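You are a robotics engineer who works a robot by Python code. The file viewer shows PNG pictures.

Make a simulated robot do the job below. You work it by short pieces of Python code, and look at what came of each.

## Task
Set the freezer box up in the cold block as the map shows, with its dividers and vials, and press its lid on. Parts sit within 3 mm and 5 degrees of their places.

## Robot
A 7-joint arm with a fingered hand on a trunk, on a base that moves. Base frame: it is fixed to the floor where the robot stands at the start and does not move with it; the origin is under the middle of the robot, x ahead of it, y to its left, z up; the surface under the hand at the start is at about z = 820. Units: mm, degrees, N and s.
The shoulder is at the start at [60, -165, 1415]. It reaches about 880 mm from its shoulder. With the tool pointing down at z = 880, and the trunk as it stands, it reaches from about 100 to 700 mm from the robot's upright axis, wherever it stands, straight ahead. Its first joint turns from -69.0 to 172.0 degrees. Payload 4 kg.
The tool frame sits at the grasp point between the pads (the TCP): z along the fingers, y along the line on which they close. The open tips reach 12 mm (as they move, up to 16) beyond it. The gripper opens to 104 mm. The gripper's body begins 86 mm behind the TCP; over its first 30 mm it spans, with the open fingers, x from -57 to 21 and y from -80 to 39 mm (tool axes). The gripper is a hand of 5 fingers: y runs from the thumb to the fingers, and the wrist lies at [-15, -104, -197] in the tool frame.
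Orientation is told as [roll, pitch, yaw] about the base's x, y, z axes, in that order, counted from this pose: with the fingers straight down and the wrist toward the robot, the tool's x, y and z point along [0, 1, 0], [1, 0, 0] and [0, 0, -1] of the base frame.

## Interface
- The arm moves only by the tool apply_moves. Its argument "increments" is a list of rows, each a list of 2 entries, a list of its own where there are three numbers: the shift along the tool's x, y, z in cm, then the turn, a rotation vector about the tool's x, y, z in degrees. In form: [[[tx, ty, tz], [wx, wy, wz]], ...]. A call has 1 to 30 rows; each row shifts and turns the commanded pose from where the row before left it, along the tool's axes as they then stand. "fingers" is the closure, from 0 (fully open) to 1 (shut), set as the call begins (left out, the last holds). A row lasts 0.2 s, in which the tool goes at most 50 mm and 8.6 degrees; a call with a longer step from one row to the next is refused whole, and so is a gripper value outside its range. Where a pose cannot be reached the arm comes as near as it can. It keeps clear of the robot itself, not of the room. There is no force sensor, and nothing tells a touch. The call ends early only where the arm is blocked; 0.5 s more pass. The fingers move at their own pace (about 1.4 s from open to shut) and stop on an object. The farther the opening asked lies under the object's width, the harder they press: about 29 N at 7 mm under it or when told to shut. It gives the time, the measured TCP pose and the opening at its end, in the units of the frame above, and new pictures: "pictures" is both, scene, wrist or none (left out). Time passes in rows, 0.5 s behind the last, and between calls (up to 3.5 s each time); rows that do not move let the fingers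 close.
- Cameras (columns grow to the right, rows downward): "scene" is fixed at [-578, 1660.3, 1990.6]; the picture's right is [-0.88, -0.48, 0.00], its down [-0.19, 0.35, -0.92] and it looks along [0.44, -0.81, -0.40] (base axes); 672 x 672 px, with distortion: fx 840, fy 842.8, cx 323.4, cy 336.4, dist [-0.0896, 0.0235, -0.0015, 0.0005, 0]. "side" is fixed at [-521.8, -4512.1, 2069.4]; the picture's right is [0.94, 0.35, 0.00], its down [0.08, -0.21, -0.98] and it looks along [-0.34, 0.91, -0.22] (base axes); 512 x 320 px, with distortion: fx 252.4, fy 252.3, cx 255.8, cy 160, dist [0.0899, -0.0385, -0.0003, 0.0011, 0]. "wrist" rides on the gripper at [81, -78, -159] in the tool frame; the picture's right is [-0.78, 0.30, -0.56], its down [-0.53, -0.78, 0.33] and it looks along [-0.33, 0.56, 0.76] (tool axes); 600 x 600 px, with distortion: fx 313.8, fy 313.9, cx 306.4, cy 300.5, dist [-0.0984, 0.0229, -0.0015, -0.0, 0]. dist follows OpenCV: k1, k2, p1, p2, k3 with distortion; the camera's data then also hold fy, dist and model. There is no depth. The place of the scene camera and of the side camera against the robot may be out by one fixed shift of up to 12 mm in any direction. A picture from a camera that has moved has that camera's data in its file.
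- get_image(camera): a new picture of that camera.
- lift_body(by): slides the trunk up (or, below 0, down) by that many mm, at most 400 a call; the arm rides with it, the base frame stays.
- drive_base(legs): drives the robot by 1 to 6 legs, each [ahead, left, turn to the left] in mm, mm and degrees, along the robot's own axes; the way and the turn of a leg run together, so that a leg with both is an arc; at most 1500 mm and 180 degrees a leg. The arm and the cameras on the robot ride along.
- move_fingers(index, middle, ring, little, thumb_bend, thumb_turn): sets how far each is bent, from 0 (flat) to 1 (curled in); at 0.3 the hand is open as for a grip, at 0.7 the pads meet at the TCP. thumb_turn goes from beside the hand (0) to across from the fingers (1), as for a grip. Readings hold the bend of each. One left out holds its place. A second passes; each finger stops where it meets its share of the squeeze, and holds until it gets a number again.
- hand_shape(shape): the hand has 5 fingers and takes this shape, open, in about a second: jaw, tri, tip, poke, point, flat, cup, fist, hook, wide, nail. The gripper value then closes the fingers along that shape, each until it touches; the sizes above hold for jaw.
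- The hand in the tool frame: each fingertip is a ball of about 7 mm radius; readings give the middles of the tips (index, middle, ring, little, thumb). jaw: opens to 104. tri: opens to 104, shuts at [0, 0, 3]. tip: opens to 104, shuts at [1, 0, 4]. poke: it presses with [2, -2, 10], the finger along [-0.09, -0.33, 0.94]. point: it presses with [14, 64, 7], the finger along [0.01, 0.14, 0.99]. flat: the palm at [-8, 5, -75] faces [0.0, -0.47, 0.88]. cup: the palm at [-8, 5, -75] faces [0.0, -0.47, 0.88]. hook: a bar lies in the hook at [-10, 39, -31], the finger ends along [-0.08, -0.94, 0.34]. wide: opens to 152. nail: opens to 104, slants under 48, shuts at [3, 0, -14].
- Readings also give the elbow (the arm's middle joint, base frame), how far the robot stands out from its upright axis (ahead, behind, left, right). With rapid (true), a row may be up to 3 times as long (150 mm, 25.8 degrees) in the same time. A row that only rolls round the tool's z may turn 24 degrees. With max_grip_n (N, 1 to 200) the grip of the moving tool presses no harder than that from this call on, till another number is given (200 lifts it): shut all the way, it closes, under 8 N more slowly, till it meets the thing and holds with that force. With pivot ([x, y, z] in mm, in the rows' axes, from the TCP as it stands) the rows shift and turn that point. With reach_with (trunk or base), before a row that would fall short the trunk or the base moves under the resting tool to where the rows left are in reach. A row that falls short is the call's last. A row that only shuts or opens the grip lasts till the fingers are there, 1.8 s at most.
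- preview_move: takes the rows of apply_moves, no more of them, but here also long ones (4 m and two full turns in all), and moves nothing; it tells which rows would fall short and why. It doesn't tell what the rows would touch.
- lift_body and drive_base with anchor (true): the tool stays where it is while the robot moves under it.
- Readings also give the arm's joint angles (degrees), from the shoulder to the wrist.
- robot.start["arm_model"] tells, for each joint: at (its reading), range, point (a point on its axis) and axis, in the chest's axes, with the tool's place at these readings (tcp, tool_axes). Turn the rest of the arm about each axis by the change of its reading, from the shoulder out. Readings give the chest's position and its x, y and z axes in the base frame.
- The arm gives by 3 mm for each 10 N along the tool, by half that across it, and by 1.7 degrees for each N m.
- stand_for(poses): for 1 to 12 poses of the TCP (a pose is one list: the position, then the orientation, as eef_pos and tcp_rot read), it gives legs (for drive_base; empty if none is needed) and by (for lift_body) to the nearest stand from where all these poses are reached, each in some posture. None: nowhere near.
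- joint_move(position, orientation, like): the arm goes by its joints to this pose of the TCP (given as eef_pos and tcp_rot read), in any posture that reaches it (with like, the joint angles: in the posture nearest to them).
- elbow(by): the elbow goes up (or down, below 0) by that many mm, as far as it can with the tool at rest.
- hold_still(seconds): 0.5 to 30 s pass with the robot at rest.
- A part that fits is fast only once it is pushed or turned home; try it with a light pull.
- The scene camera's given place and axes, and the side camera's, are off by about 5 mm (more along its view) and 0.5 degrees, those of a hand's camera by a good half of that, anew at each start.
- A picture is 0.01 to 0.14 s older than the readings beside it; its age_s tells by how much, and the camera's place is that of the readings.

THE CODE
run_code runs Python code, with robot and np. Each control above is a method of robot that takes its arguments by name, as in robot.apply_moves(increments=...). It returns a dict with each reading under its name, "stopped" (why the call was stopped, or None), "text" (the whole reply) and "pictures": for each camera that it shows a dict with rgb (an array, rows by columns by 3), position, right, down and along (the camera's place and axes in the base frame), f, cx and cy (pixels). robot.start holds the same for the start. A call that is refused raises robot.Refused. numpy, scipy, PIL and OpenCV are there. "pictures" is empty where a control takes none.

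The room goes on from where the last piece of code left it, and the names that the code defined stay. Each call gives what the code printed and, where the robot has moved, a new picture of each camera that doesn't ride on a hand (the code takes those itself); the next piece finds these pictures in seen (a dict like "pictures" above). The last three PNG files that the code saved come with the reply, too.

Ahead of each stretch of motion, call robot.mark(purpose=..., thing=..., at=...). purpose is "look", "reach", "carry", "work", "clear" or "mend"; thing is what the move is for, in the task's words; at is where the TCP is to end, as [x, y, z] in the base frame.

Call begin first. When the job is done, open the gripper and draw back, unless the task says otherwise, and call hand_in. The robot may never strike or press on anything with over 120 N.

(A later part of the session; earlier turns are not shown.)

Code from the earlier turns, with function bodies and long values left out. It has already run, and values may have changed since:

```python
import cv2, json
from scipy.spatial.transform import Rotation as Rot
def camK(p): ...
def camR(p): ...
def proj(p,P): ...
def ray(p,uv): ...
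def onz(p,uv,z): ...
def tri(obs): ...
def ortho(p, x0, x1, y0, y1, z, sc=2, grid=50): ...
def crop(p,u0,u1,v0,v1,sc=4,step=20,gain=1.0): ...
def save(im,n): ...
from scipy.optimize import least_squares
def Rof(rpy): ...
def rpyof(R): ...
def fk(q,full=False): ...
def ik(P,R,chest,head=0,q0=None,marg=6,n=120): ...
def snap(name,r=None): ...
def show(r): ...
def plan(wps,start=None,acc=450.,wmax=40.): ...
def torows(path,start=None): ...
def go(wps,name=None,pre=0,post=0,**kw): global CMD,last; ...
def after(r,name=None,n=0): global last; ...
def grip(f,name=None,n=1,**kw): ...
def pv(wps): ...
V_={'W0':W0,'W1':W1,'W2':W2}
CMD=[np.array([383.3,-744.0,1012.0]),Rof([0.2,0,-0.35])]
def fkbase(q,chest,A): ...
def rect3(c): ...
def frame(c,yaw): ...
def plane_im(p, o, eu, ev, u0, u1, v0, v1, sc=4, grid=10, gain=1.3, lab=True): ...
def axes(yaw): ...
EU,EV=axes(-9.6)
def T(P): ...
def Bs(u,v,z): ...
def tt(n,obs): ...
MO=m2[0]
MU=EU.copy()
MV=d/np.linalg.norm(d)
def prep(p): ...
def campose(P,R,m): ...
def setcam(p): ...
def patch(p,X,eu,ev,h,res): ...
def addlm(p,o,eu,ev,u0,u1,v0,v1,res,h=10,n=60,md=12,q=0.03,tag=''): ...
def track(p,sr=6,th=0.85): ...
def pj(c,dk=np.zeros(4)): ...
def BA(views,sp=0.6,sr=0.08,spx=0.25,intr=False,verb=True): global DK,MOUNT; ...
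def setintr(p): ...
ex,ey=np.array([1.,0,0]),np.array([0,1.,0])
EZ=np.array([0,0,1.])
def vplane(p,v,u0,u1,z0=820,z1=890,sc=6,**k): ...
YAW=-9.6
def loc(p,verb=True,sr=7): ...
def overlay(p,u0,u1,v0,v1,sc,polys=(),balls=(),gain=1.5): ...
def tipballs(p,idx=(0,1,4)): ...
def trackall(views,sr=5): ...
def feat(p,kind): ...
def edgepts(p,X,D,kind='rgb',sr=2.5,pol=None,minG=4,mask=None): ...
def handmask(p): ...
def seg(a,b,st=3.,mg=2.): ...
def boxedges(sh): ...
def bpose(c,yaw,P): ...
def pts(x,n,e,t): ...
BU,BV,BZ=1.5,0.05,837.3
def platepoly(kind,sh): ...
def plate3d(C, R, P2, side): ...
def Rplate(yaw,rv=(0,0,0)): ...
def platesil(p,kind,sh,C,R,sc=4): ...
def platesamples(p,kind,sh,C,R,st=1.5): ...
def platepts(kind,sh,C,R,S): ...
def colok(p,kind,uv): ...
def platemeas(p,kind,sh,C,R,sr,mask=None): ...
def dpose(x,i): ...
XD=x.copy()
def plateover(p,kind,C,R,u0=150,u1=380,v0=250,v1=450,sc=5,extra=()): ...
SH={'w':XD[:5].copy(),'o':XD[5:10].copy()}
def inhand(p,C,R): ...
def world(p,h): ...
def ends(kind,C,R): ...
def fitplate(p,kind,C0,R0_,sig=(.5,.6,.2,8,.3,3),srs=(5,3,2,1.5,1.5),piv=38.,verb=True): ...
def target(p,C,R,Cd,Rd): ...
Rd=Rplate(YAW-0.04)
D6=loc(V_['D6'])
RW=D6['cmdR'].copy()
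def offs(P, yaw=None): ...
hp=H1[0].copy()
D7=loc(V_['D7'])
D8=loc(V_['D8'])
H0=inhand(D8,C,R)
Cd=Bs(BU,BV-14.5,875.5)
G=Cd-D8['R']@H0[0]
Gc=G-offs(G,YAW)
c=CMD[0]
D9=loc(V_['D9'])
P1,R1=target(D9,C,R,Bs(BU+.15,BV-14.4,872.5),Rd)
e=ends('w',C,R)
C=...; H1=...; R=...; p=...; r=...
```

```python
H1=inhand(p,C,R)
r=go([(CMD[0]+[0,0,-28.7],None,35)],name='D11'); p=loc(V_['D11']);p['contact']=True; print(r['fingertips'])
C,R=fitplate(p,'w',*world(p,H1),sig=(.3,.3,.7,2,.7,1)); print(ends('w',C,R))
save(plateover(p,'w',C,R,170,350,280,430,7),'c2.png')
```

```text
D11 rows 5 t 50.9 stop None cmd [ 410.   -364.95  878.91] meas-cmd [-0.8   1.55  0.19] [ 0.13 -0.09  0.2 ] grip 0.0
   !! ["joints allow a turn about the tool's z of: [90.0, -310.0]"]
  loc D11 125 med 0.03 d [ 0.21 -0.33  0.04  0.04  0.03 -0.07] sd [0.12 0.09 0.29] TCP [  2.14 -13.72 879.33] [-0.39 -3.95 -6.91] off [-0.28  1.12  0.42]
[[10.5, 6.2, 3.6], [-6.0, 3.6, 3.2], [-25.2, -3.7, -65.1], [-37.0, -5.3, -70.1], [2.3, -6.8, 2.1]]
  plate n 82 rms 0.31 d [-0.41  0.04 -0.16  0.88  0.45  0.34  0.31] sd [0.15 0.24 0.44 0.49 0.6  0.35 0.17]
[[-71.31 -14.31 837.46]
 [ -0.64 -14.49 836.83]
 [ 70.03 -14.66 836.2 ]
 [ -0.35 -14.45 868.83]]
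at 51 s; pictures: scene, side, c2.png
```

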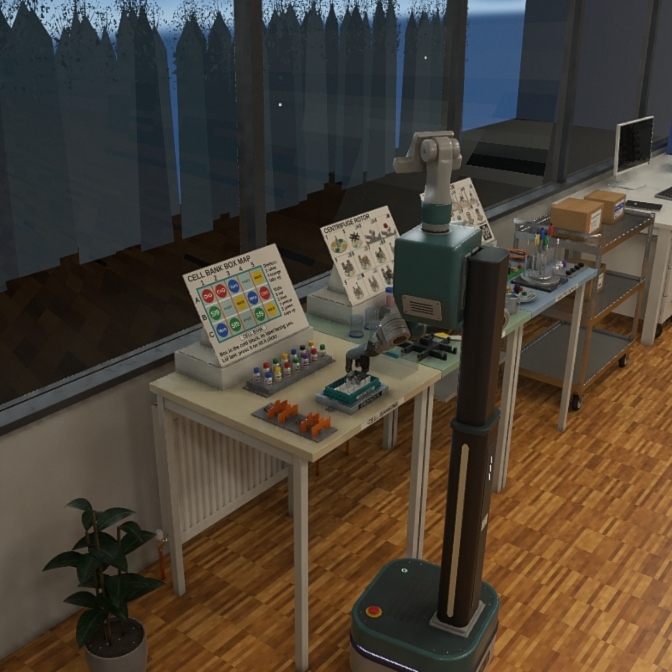

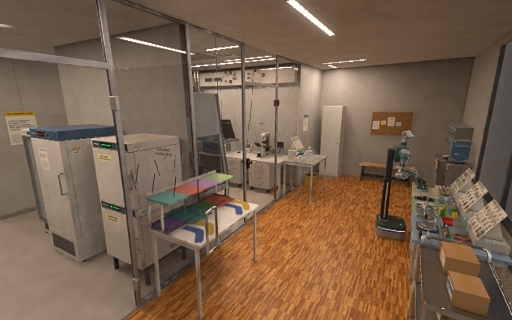

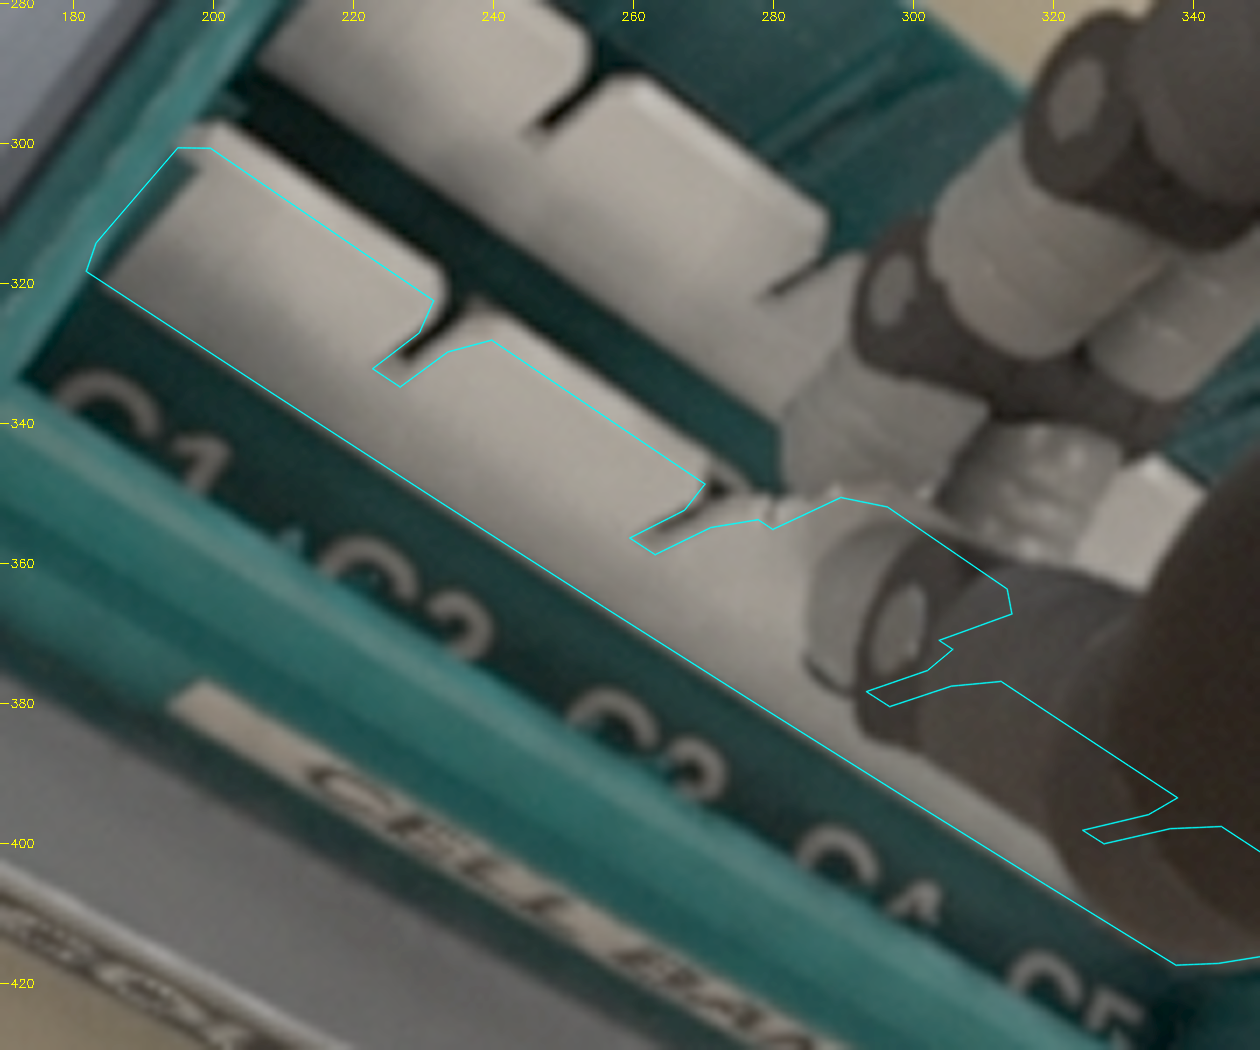

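```python
robot.mark(purpose='clear',thing='white divider',at=Bs(-30,-16,930).tolist())
r=grip(0.88)
r=go([(CMD[0]+[0,0,30],None,110,14),(Bs(-30,-16,930)-offs(CMD[0],YAW),[0,0,YAW],160)],name='E0'); loc(V_['E0'])
robot.mark(purpose='reach',thing='orange divider',at=Bs(-231.2,-25.2,869).tolist())
r=robot.hand_shape(shape='tip'); print(r['fingertips'],r['bend'])
G=Bs(-231.2,-25.2,893)
r=go([(G+[0,0,30]+20*EU-offs(G,YAW),[0,-2,YAW],200,22),(G-offs(G,YAW),[0,-3,YAW],100)],name='E1',fingers=0.82); E1=loc(V_['E1']); print(r['fingertips'],r['bend'])
save(np.hstack([V_['E0']['rgb'],E1['rgb']]),'w.png')
save(overlay(E1,200,400,270,450,5,balls=tipballs(E1,(0,4))),'c1.png')
```

```text
None rows 1 t 52.4 stop None cmd [ 410.   -364.95  878.91] meas-cmd [-2.9   2.45  0.29] [ 0.22 -0.2   0.1 ] grip 12.6
   !! ["joints allow a turn about the tool's z of: [90.0, -310.0]"]
E0 rows 5 t 53.8 stop None cmd [ 413.41 -332.78  930.12] meas-cmd [-1.01  0.48  1.28] [ 0.28 -0.15  0.1 ] grip 13.2
   !! ["joints allow a turn about the tool's z of: [60.0, -320.0]"]
  loc E0 146 med 0.04 d [-0.04  0.72 -0.5   0.02  0.1  -0.02] sd [0.13 0.13 0.14] TCP [-30.21 -15.43 931.34] [ 0.2  -0.03 -9.52] off [0.01 1.14 1.22]
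[[1.4, 59.0, 1.9], [-8.7, -3.7, -44.5], [-25.2, -7.6, -55.4], [-35.9, -8.0, -62.7], [0.4, -57.8, 3.0]] [0.31, 0.91, 0.95, 0.96, 0.35, 0.98]
E1 rows 9 t 57.2 stop None cmd [ 437.91 -133.4   893.62] meas-cmd [-1.91  2.4  -0.62] [-0.2   0.03 -0.11] grip 17.8
   !! ["joints allow a turn about the tool's z of: [20.0, -290.0]"]
  loc E1 141 med 0.05 d [ 0.05 -0.35  0.01  0.04 -0.    0.02] sd [0.27 0.18 0.31] TCP [-230.96  -25.34  893.38] [-0.2  -3.06 -9.61] off [-0.78  1.35 -0.25]
[[0.5, 15.9, 3.9], [-9.7, -3.1, -47.2], [-25.2, -7.6, -55.4], [-35.9, -8.0, -62.7], [-0.7, -16.8, 2.5]] [0.63, 0.93, 0.95, 0.96, 0.63, 1.0]
at 57 s; pictures: scene, side, w.png, c1.png
```

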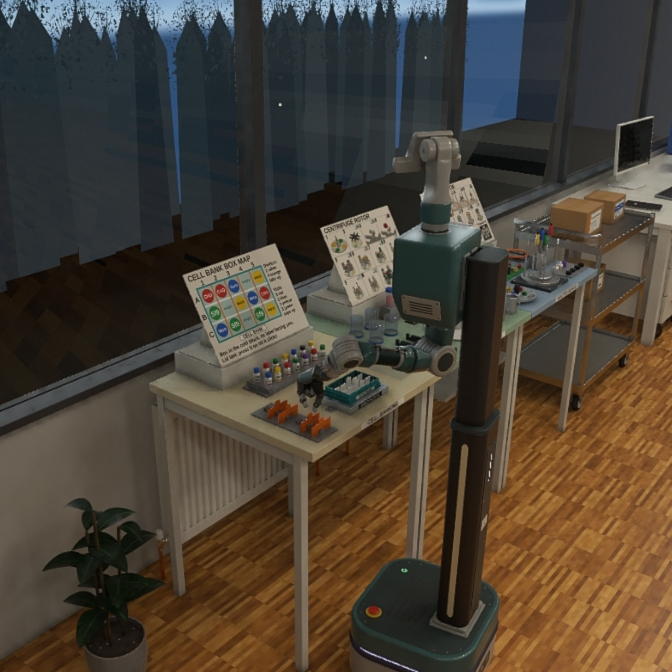

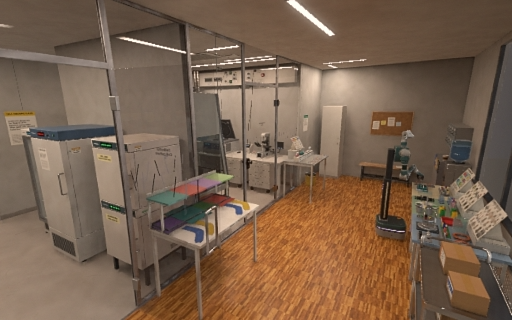

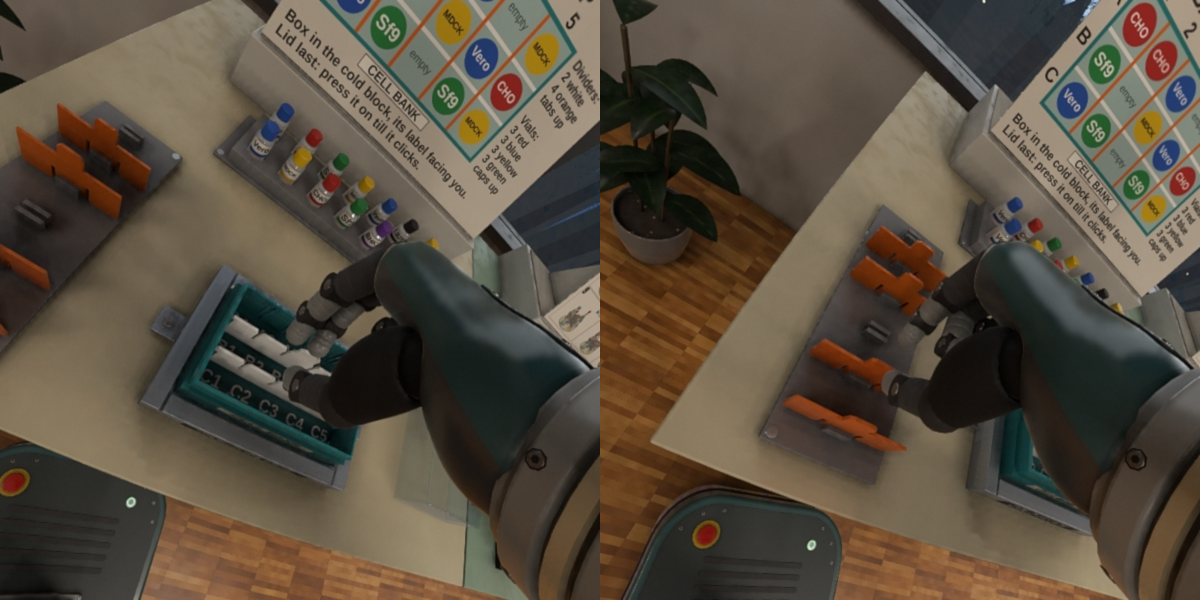

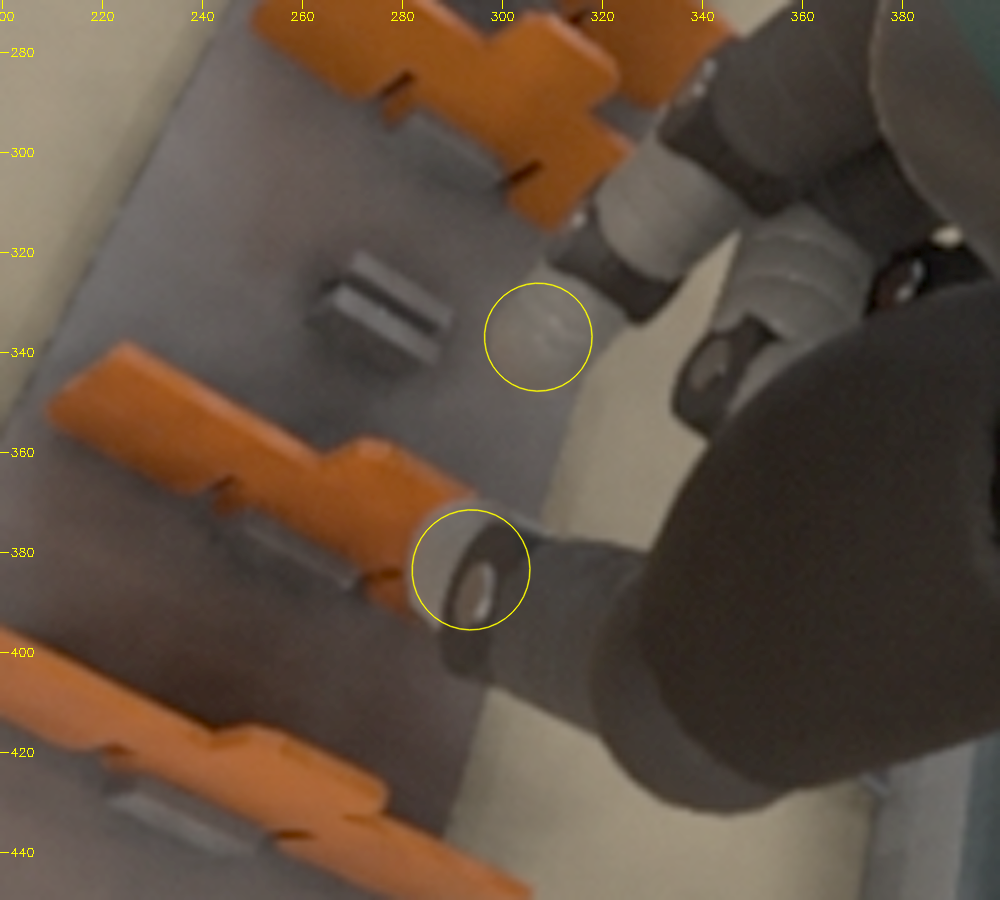

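```python
G=Bs(-231.2,-25.2,869.2); off=E1['P']-E1['cmd']
r=go([(G-off,None,60)],name='E2'); loc(V_['E2'])
r=grip(1.0,name='E3',max_grip_n=13); p=loc(V_['E3']); p['contact']=True; print(r['fingertips'])
C,R=fitplate(p,'o',*dpose(XD,3),sig=(.5,1.5,.1,3,.1,2)); print(ends('o',C,R))
H0=inhand(p,C,R); print(H0[0])
save(plateover(p,'o',C,R,190,370,290,430,6),'c1.png')
RZ90=Rot.from_euler('z',90,degrees=True).as_matrix()
Ro=RZ90@CMD[1]
Cd=Bs(BU-43.4,BV,876); G=Cd-RZ90@p['R']@H0[0]; off=np.array([0.3,1.8,0]); Gc=G-off
c=CMD[0]
wp=[(c+[0,0,18],None,60,5),(c+[0,0,65],None,150,25),(Gc+[0,0,20],Ro,220,14),(Gc,Ro,80)]
pv(wp)
```

```text
E2 rows 3 t 58.2 stop None cmd [ 438.09 -133.19  869.45] meas-cmd [-0.19  1.99  0.25] [-0.2   0.03 -0.11] grip 18.6
   !! ["joints allow a turn about the tool's z of: [20.0, -290.0]"]
  loc E2 124 med 0.05 d [-0.48 -0.24 -0.2   0.03  0.01  0.02] sd [0.3  0.2  0.33] TCP [-231.45  -25.07  869.46] [-0.17 -3.01 -9.64] off [-0.61  1.57  0.02]
E3 rows 1 t 59.5 stop None cmd [ 438.09 -133.19  869.45] meas-cmd [-0.19  1.59  0.35] [-0.1   0.02 -0.11] grip 0.0
   !! ["joints allow a turn about the tool's z of: [20.0, -290.0]"]
  loc E3 126 med 0.05 d [-0.47 -0.22 -0.04  0.02 -0.01  0.04] sd [0.3  0.19 0.33] TCP [-231.09  -24.99  869.68] [-0.14 -3.03 -9.63] off [-0.59  1.21  0.23]
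[[3.4, 5.0, 3.6], [-9.1, -3.9, -50.3], [-25.7, -6.4, -57.7], [-36.3, -8.1, -63.6], [-0.5, -5.7, 2.9]]
  plate n 59 rms 0.24 d [ 0.15  0.41  0.   -0.02  0.01  2.83  0.02] sd [0.15 0.22 0.1  0.64 0.1  0.43 0.23]
[[-274.05  -26.76  827.07]
 [-232.54  -24.82  827.07]
 [-191.04  -22.88  827.07]
 [-232.54  -24.88  859.07]]
[ 0.06 -2.03 42.55]
18 every row is in reach
fingertips at the last pose, as now bent (base frame): [[427.0, -317.0, 915.0], [437.0, -330.0, 968.0], [452.0, -337.0, 976.0], [463.0, -340.0, 982.0], [428.0, -329.0, 915.0]]
at 60 s; pictures: scene, side, c1.png
```

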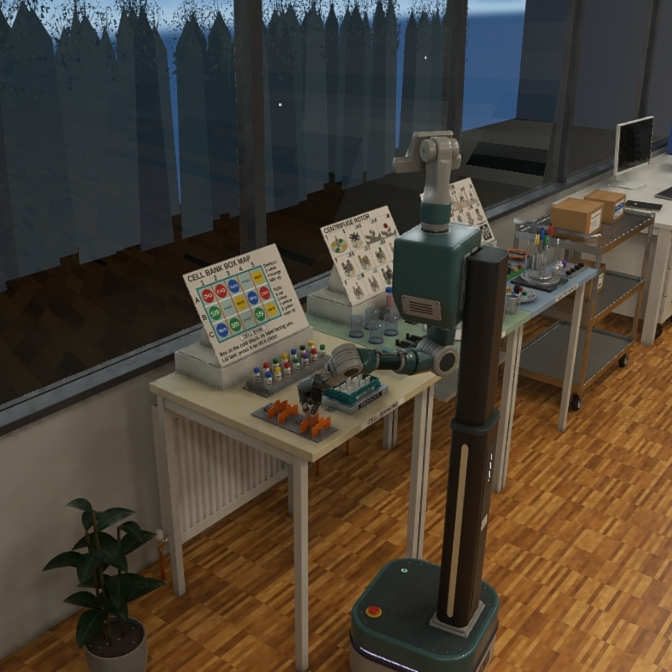

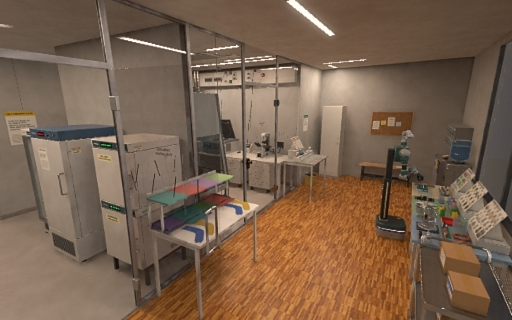

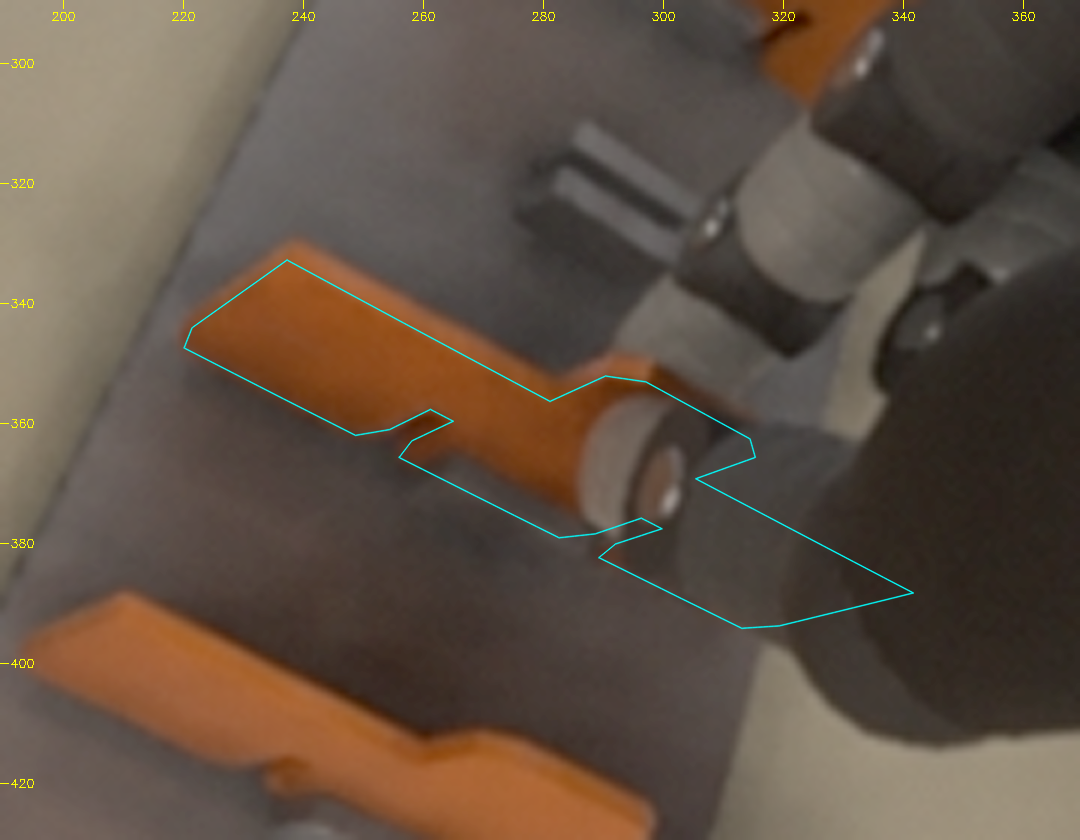

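```python
robot.mark(purpose='carry',thing='orange divider',at=(G+[0,0,-38]).tolist())
r=go([(c+[0,0,18],None,60,5),(c+[0,0,55],None,120)],name='E4'); p=loc(V_['E4']); print(r['fingertips'])
C,R=fitplate(p,'o',*world(p,H0),sig=(.7,.7,.3,8,1,15),srs=(10,7,5,3,2,1.5)); print(ends('o',C,R))
save(plateover(p,'o',C,R,190,370,290,430,6),'c1.png')
```

```text
E4 rows 5 t 60.9 stop None cmd [ 438.09 -133.19  924.45] meas-cmd [-1.09  2.09 -0.15] [-0.1   0.02 -0.01] grip 0.0
   !! ["joints allow a turn about the tool's z of: [20.0, -290.0]"]
  loc E4 147 med 0.04 d [ 0.14 -0.1   0.31  0.02  0.    0.05] sd [0.25 0.18 0.23] TCP [-231.5   -24.96  924.7 ] [-0.1  -3.05 -9.53] off [-0.49  1.61  0.26]
[[4.7, 4.1, 3.8], [-9.3, -1.9, -58.7], [-25.1, -6.3, -64.6], [-37.4, -6.4, -69.9], [-1.1, -6.6, 2.8]]
  plate n 73 rms 0.13 d [-0.4  -0.09 -0.02 -3.78  0.34 19.3   0.12] sd [0.23 0.18 0.29 0.57 0.6  0.27 0.23]
[[-271.57  -42.97  882.85]
 [-233.07  -27.36  882.16]
 [-194.56  -11.76  881.46]
 [-233.31  -25.34  914.09]]
at 61 s; pictures: scene, side, c1.png
```

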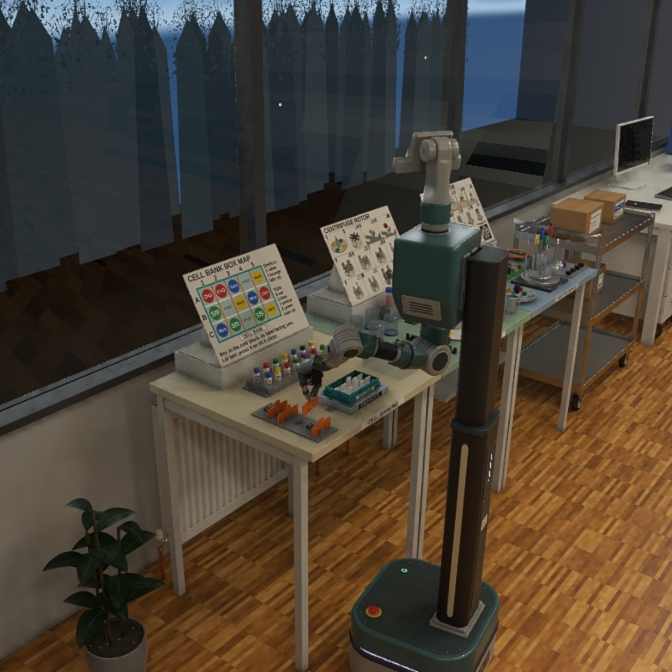

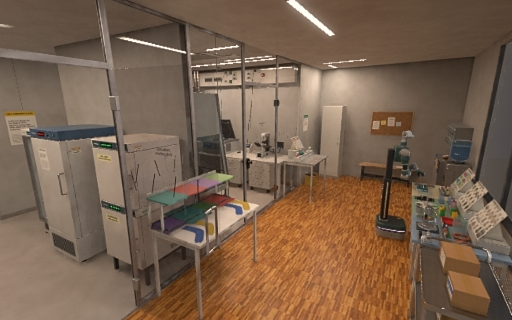

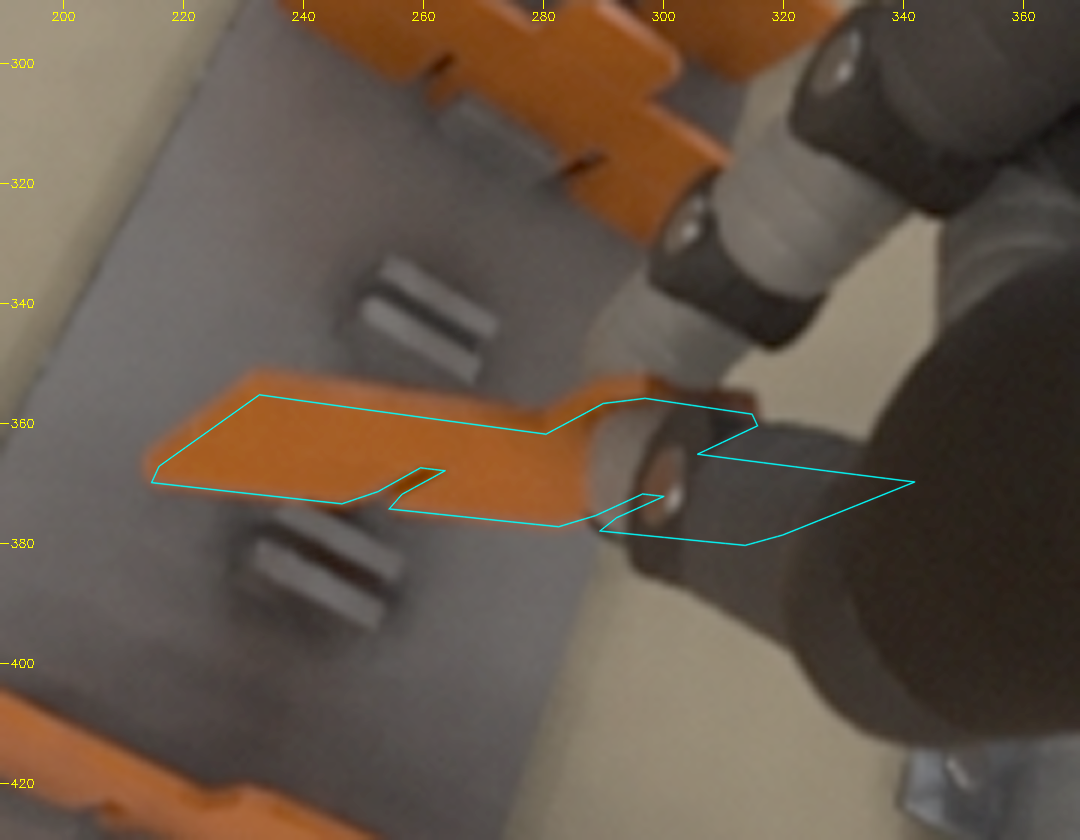

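```python
Rdo=Rplate(YAW-0.04+90)
H1=inhand(p,C,R)
P1,R1=target(p,C,R,Bs(BU-43.4,BV,877),Rdo); P1=P1-(np.array([0.2,1.8,0])-(p['P']-p['cmd'])); print(T(P1),rpyof(R1))
r=go([(P1+[0,0,16]-15*EU,R1,200,12),(P1,R1,80)],name='E5'); p=loc(V_['E5']); print(r['fingertips'],r['joint angles'])
C,R=fitplate(p,'o',*world(p,H1),sig=(.7,.7,.3,4,1,6),srs=(7,5,3,2,1.5)); print(ends('o',C,R))
save(plateover(p,'o',C,R,170,380,270,450,6),'c1.png')
save(p['rgb'],'w.png')
save(plane_im(p,Bs(BU,BV,869.2),EU,EV,-80,80,-50,50,7),'c2.png')
```

```text
[-39.64   0.39 919.61] [ 0.44 -6.62 58.23]
E5 rows 13 t 64.0 stop None cmd [ 430.59 -324.98  919.61] meas-cmd [-0.09  2.68 -0.01] [-0.03 -0.02 -0.13] grip 0.0
   !! ["joints allow a turn about the tool's z of: [140.0, -250.0]"]
  loc E5 12 med 0.08 d [-0.41 -0.22  0.23 -0.   -0.04  0.01] sd [0.17 0.21 0.34] TCP [-42.04   0.71 919.9 ] [ 0.29 -6.75 58.05] off [0.72 2.31 0.29]
[[4.4, -7.7, -1.0], [-9.3, -1.9, -58.7], [-25.1, -6.3, -64.6], [-37.4, -6.4, -69.9], [11.9, 6.2, -2.0]] [19.0, 60.8, -62.0, 129.5, 37.2, -38.0, 8.6]
  plate n 4 rms 0.97 d [-0.   -0.02 -0.   -0.77  0.01 -1.38  0.01] sd [0.7  0.67 0.3  1.16 1.   1.78 0.39]
[[-44.73 -41.07 877.25]
 [-43.51   0.46 877.29]
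 [-42.29  42.   877.34]
 [-43.91   0.44 909.29]]
at 64 s; pictures: scene, side, c1.png, w.png, c2.png
```

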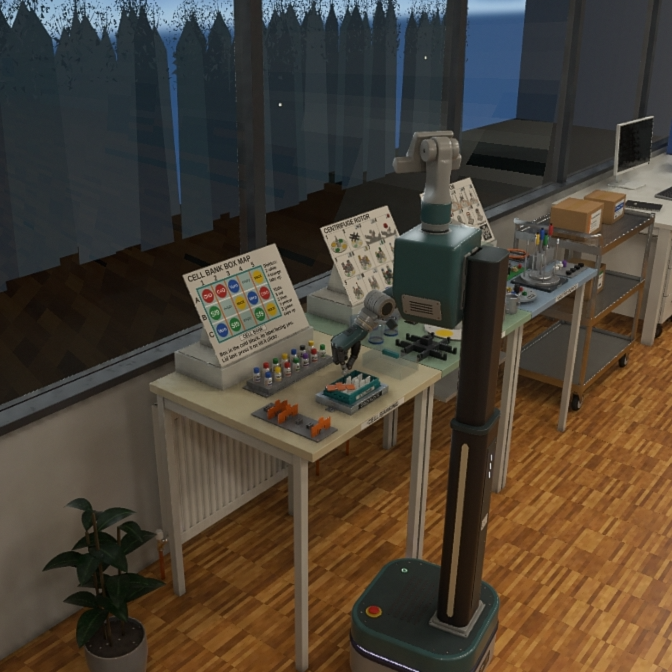

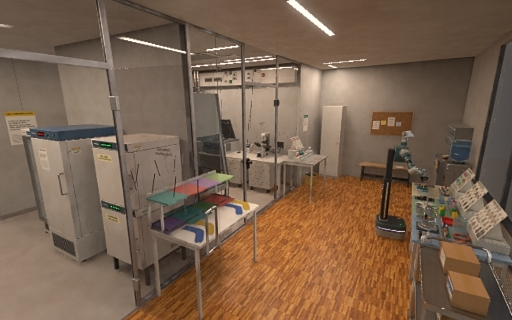

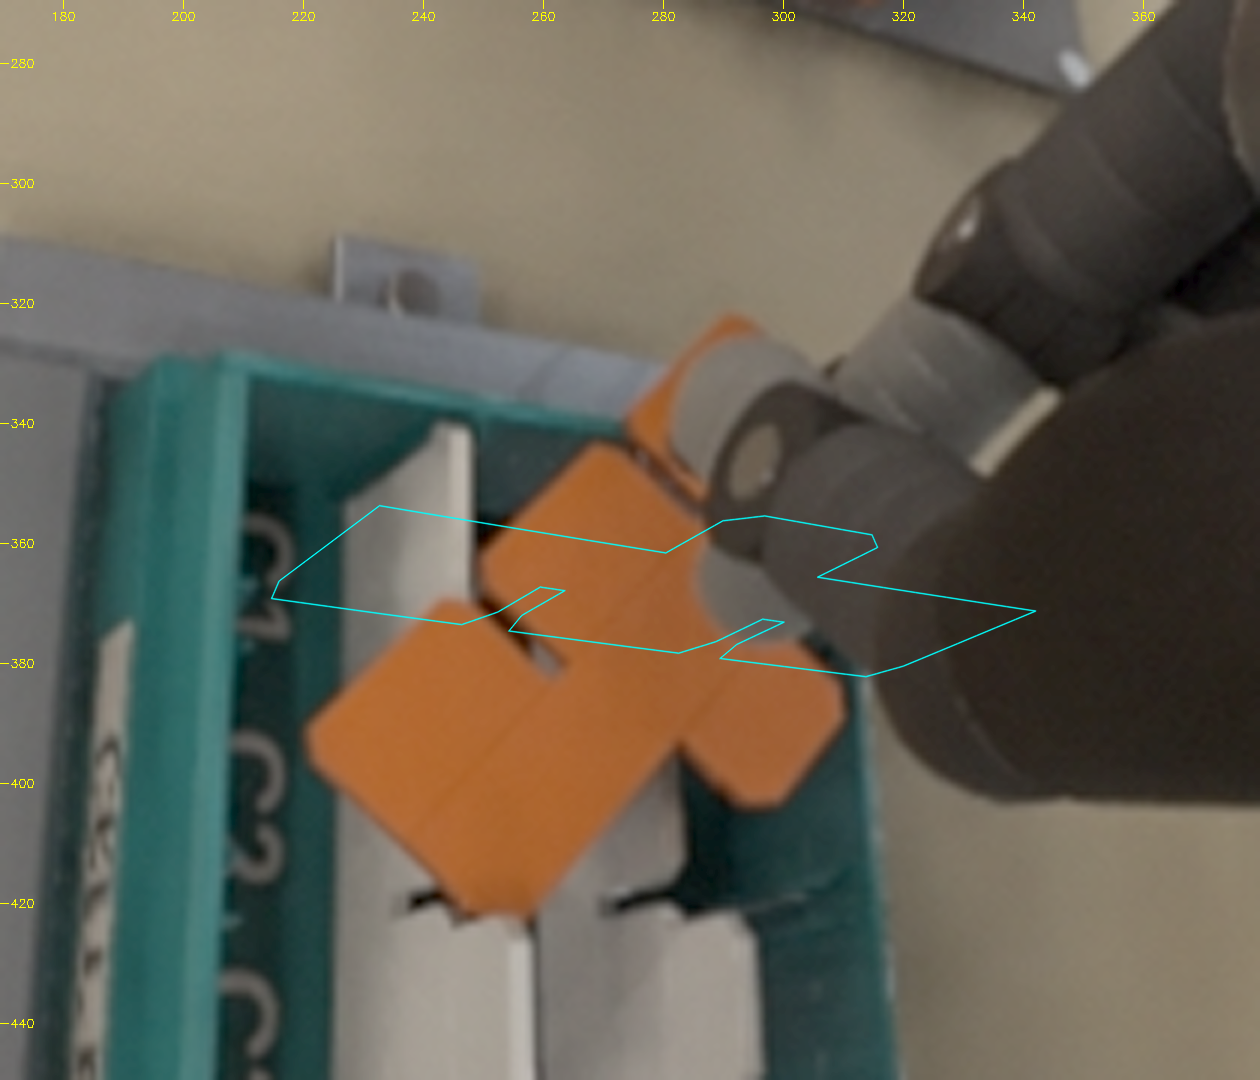

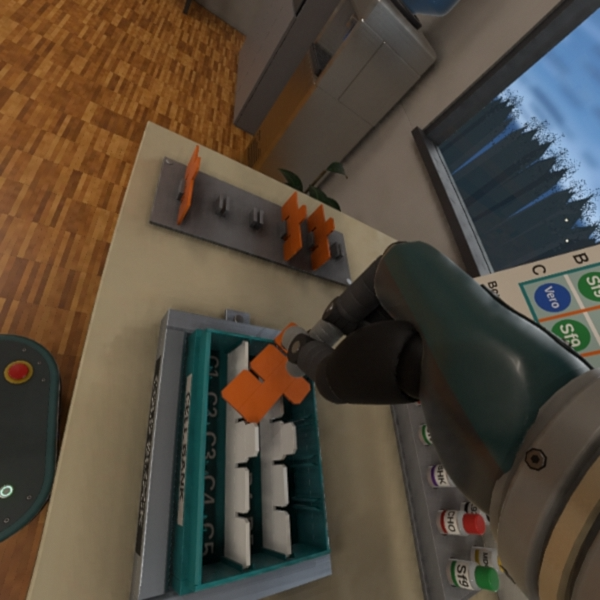

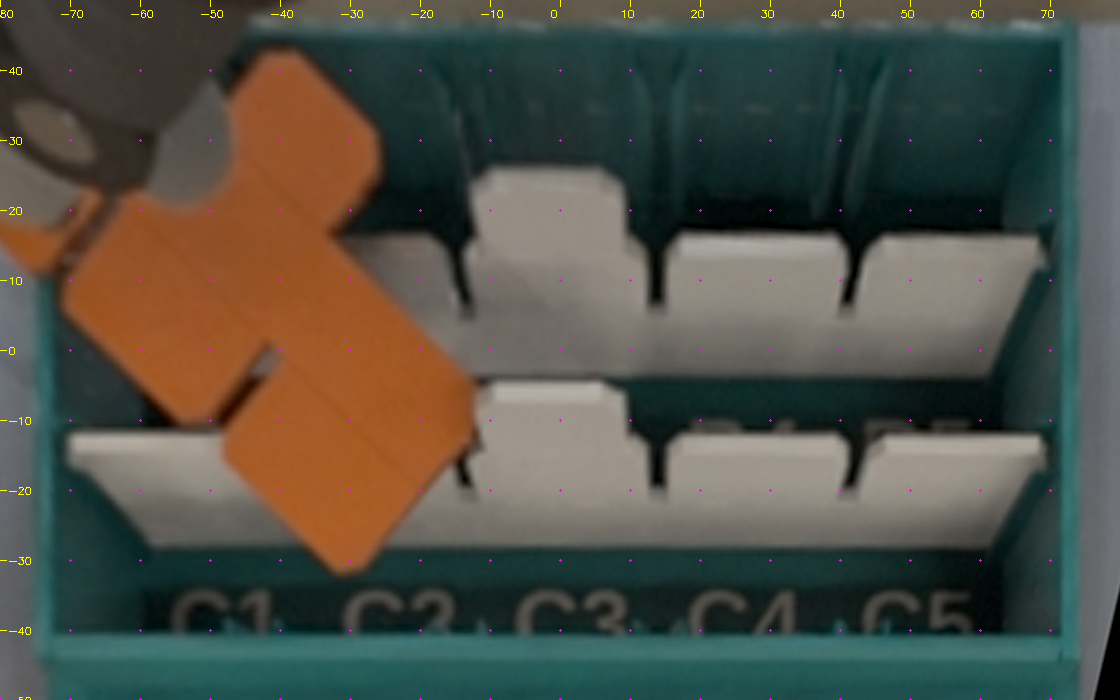

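```python
E5=V_['E5']
print(addlm(E5,[0,0,0],ex,ey,-300,1200,-600,1500,3.5,12,50,16,tag='floor'))
print(addlm(V_['E4'],[0,0,0],ex,ey,-300,1200,-600,1500,3.5,12,40,16,tag='floor'))
print(addlm(V_['E4'],MO,MU,MV,-340,-150,-65,200,1.0,10,20,14,tag='map'))
print(addlm(E5,MO,MU,MV,-340,-150,-65,200,1.0,10,20,14,tag='map'))
print(addlm(E5,Bs(0,0,845.5),EU,EV,-115,115,-75,-48,0.7,8,10,12,tag='block'))
print(addlm(E5,Bs(0,0,827),EU,EV,-290,-180,-95,-70,0.9,8,4,12,tag='holder'))
print(addlm(V_['E0'],Bs(0,0,827),EU,EV,-290,-175,135,170,0.9,8,4,12,tag='holder'))
print(addlm(V_['E0'],Bs(0,0,826),EU,EV,-125,-95,-20,20,0.7,8,3,10,tag='ear'))
KEY=[V_[n] for n in ('W0','W1','W2','B0','B1','B3','B5','D0','D1','D3','D7','D9','E0','E1','E4','E5')]
trackall(KEY,5)
BA(KEY)
```

```text
50
8
20
8
10
4
4
3
W0 191 med 0.05 [-0.27  0.24 -0.32 -0.03 -0.1  -0.08] 
W1 73 med 0.05 [-0.13 -0.03  0.4  -0.09  0.02  0.03] 
W2 32 med 0.04 [ 0.26 -0.07  0.08 -0.03 -0.03  0.01] 
B0 152 med 0.05 [ 0.1  -0.41 -0.16 -0.03  0.03  0.  ] [1.76 2.78 0.42]
B1 130 med 0.04 [ 0.16  0.48 -0.11  0.01  0.05 -0.05] [ 1.03  2.61 -0.28]
B3 133 med 0.05 [-0.24  0.14  0.21 -0.01 -0.03  0.04] [-1.35  1.51 -0.66]
B5 164 med 0.03 [-0.41 -0.36 -0.3   0.05  0.06 -0.03] [-0.54  0.39  1.14]
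D0 171 med 0.04 [-0.53 -0.17  1.07 -0.01 -0.01 -0.  ] [-1.31  1.76 -0.57]
D1 153 med 0.03 [ 0.13 -0.09 -0.08 -0.03 -0.01 -0.04] [-0.02  1.76 -0.68]
D3 141 med 0.03 [ 0.67  0.08 -0.31  0.01 -0.02  0.04] [-1.24  0.83  0.7 ]
D7 112 med 0.02 [ 0.79 -0.08 -0.03 -0.   -0.06 -0.01] [-0.55  1.3   0.36]
D9 160 med 0.03 [ 0.32  0.22 -0.56  0.05  0.07 -0.01] [-0.56  0.57 -1.21]
E0 171 med 0.03 [-0.22  0.37 -0.57  0.02  0.06  0.03] [-0.18  0.79  1.15]
E1 199 med 0.04 [-0.43 -0.28  0.29  0.03  0.03  0.04] [-1.26  1.42  0.03]
E4 207 med 0.04 [ 0.07  0.08  0.31  0.   -0.    0.04] [-0.55  1.79  0.26]
E5 27 med 0.06 [-0.3   0.01  0.09 -0.01 -0.04 -0.03] [0.83 2.55 0.15]
mount [ 1.26 -0.68  0.33  0.13 -0.03  0.08] +- [0.42 0.45 2.11 0.05 0.04 0.05] dk [-0. -0. -0.  0.] cost 687.3173803065378 2216
at 64 s; pictures: none, as the robot has not moved
```

```python
h=0.72*EU+0.69*EV;h/=np.linalg.norm(h); n=EZ.copy(); a=np.cross(n,h)
Rf=np.c_[a,n,h]; print(np.linalg.det(Rf))
Cf=Bs(BU-61.5,BV-3,871.5)
Cf,Rf=fitplate(E5,'o',Cf,Rf,sig=(3,.7,3,3,5,2),srs=(6,4,3,2,1.5,1.5),piv=17)
def corners(C,R,kind='o'):
    L=SH[kind][0]; return T(plate3d(C,R,np.array([[-L,0],[-L,31.5],[L,0],[L,31.5],[0,45.5]]),np.zeros(5)))-[BU,BV,0]
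print(corners(Cf,Rf))
for v in (14.5,-14.5):
    for p in (E5,V_['E0']):
        C,R=fitplate(p,'w',Bs(BU,BV+v,BZ),Rplate(YAW-.04),sig=(1,1,.3,1,.2,.5),srs=(3,2,1.5),piv=20); print(p['name'],ends('w',C,R).ravel())
save(plateover(E5,'o',Cf,Rf,190,340,300,440,7),'c1.png')
```

```text
1.0
  plate n 99 rms 0.37 d [ 0.94  0.96 -0.52 -8.64  2.53  5.67  0.57] sd [0.42 0.64 0.15 0.91 0.21 0.62 0.11]
[[-31.82 -31.33 865.92]
 [-10.16  -8.98 870.71]
 [-92.07  25.36 873.83]
 [-70.4   47.72 878.62]
 [-30.65  29.31 876.79]]
  plate n 78 rms 0.2 d [-1.15 -0.1   0.03  0.43  0.02 -0.09  0.3 ] sd [0.07 0.21 0.27 0.43 0.18 0.19 0.11]
E5 [-71.83  14.71 837.37  -1.16  14.55 837.33  69.51  14.4  837.3   -1.15  14.31 869.33]
  plate n 82 rms 0.42 d [-0.64 -0.09 -0.05  0.16 -0.01 -0.02  0.26] sd [0.28 0.16 0.29 0.48 0.2  0.17 0.14]
E0 [-71.31  14.54 837.24  -0.64  14.47 837.25  70.04  14.4  837.26  -0.64  14.38 869.25]
  plate n 107 rms 0.51 d [-0.89  0.64 -0.1   0.04 -0.04 -0.14  0.12] sd [0.08 0.14 0.27 0.31 0.18 0.12 0.11]
E5 [-71.55 -13.63 837.15  -0.87 -13.85 837.2   69.8  -14.07 837.25  -0.9  -13.87 869.2 ]
  plate n 83 rms 0.2 d [-0.31  0.8   0.01 -0.19 -0.   -0.03  0.13] sd [0.41 0.14 0.3  0.78 0.2  0.16 0.26]
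E0 [-70.98 -13.68 837.31  -0.31 -13.77 837.31  70.37 -13.86 837.31  -0.31 -13.66 869.31]
at 64 s; pictures: c1.png
```

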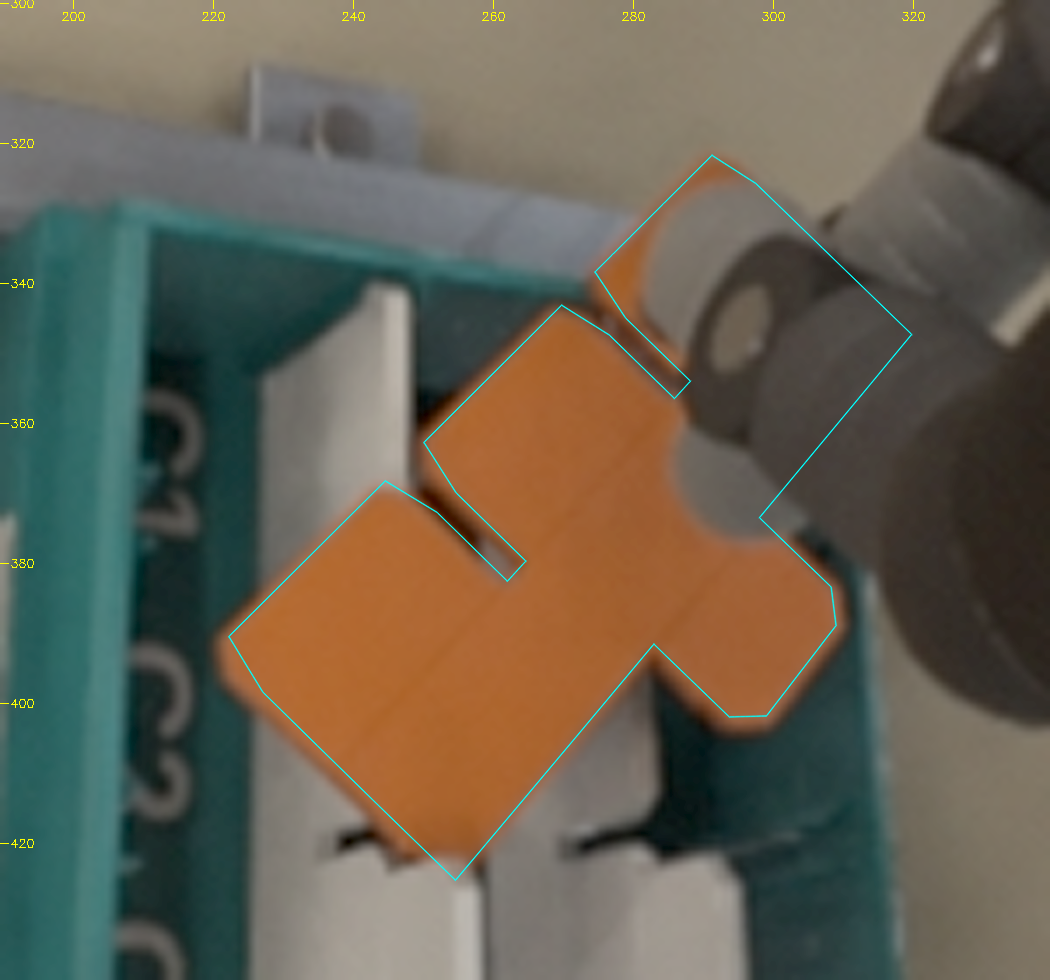

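```python
p=snap('E6',last)
for k in ('cmd','cmdR'): p[k]=E5[k]
V_['E6']=p; loc(p)
def fitplate(p,kind,C0,R0_,sig=(.5,.6,.2,8,.3,3),srs=(5,3,2,1.5,1.5),piv=38.,verb=True,mask=None,bias=.4):
    sh=SH[kind]; Pv=C0+piv*R0_[:,2]; sig=np.r_[sig,bias]
    ps=p if isinstance(p,list) else [p]; ms=mask if isinstance(mask,list) else [mask]*len(ps)
    def pose(d):
        R=R0_@Rot.from_rotvec(np.radians(d[3:6])).as_matrix(); return Pv+R0_@d[:3]-piv*R[:,2],R
    d=np.zeros(7)
    for sr in srs:
        M=[platemeas(q,kind,sh,*pose(d),sr,m) for q,m in zip(ps,ms)]
        def f(d): return np.r_[np.concatenate([(np.einsum('ij,ij->i',proj(q,platepts(kind,sh,*pose(d),S)[0])-uv,no)+d[6])/.6 for q,(S,uv,no) in zip(ps,M) if len(S)]),d/sig]
        n=sum(len(m[0]) for m in M)
        def g(d):
            r_=f(d); e=r_[:n]; r_[:n]=np.sign(e)*np.sqrt(np.log1p((e/.8)**2))*.8; return r_
        so=least_squares(g,d);d=so.x
    res=f(d)[:n]*.6; C,R=pose(d)
    if verb: print('  plate n',n,'rms',res.std().round(2),'d',d,'sd',np.sqrt(np.diag(np.linalg.inv(so.jac.T@so.jac))))
    return C,R
m=np.zeros((600,600),np.uint8); m[417:430,240:262]=1; cv2.circle(m,(297,364),16,1,-1); cv2.circle(m,(297,341),17,1,-1)
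Cf,Rf=fitplate(p,'o',Cf,Rf,sig=(3,2,3,5,5,5),srs=(6,4,3,2,1.5,1.5),piv=17,mask=m,bias=.15)
print(corners(Cf,Rf))
save(plateover(p,'o',Cf,Rf,190,340,300,440,7),'c1.png')
S1=robot.get_image(camera='scene')['pictures']['scene']
save(crop(S1,305,395,345,420,12,10,1.3),'c2.png')
```

```text
loc E6 26 med 0.06 d [-0.3   0.07  0.25 -0.01 -0.03 -0.04] sd [0.11 0.15 0.29] TCP [-42.31   0.79 919.98] [ 0.3  -6.75 58.  ] off [0.84 2.57 0.37]
  plate n 86 rms 0.23 d [-1.76  0.71 -2.34  8.7   1.88 -3.86  0.06] sd [0.55 1.09 0.08 0.79 0.17 0.67 0.12]
[[-30.9  -34.22 871.52]
 [ -9.95 -10.7  871.62]
 [-92.94  21.02 873.64]
 [-71.99  44.55 873.74]
 [-31.66  27.38 872.73]]
at 64 s; pictures: c1.png, c2.png
```

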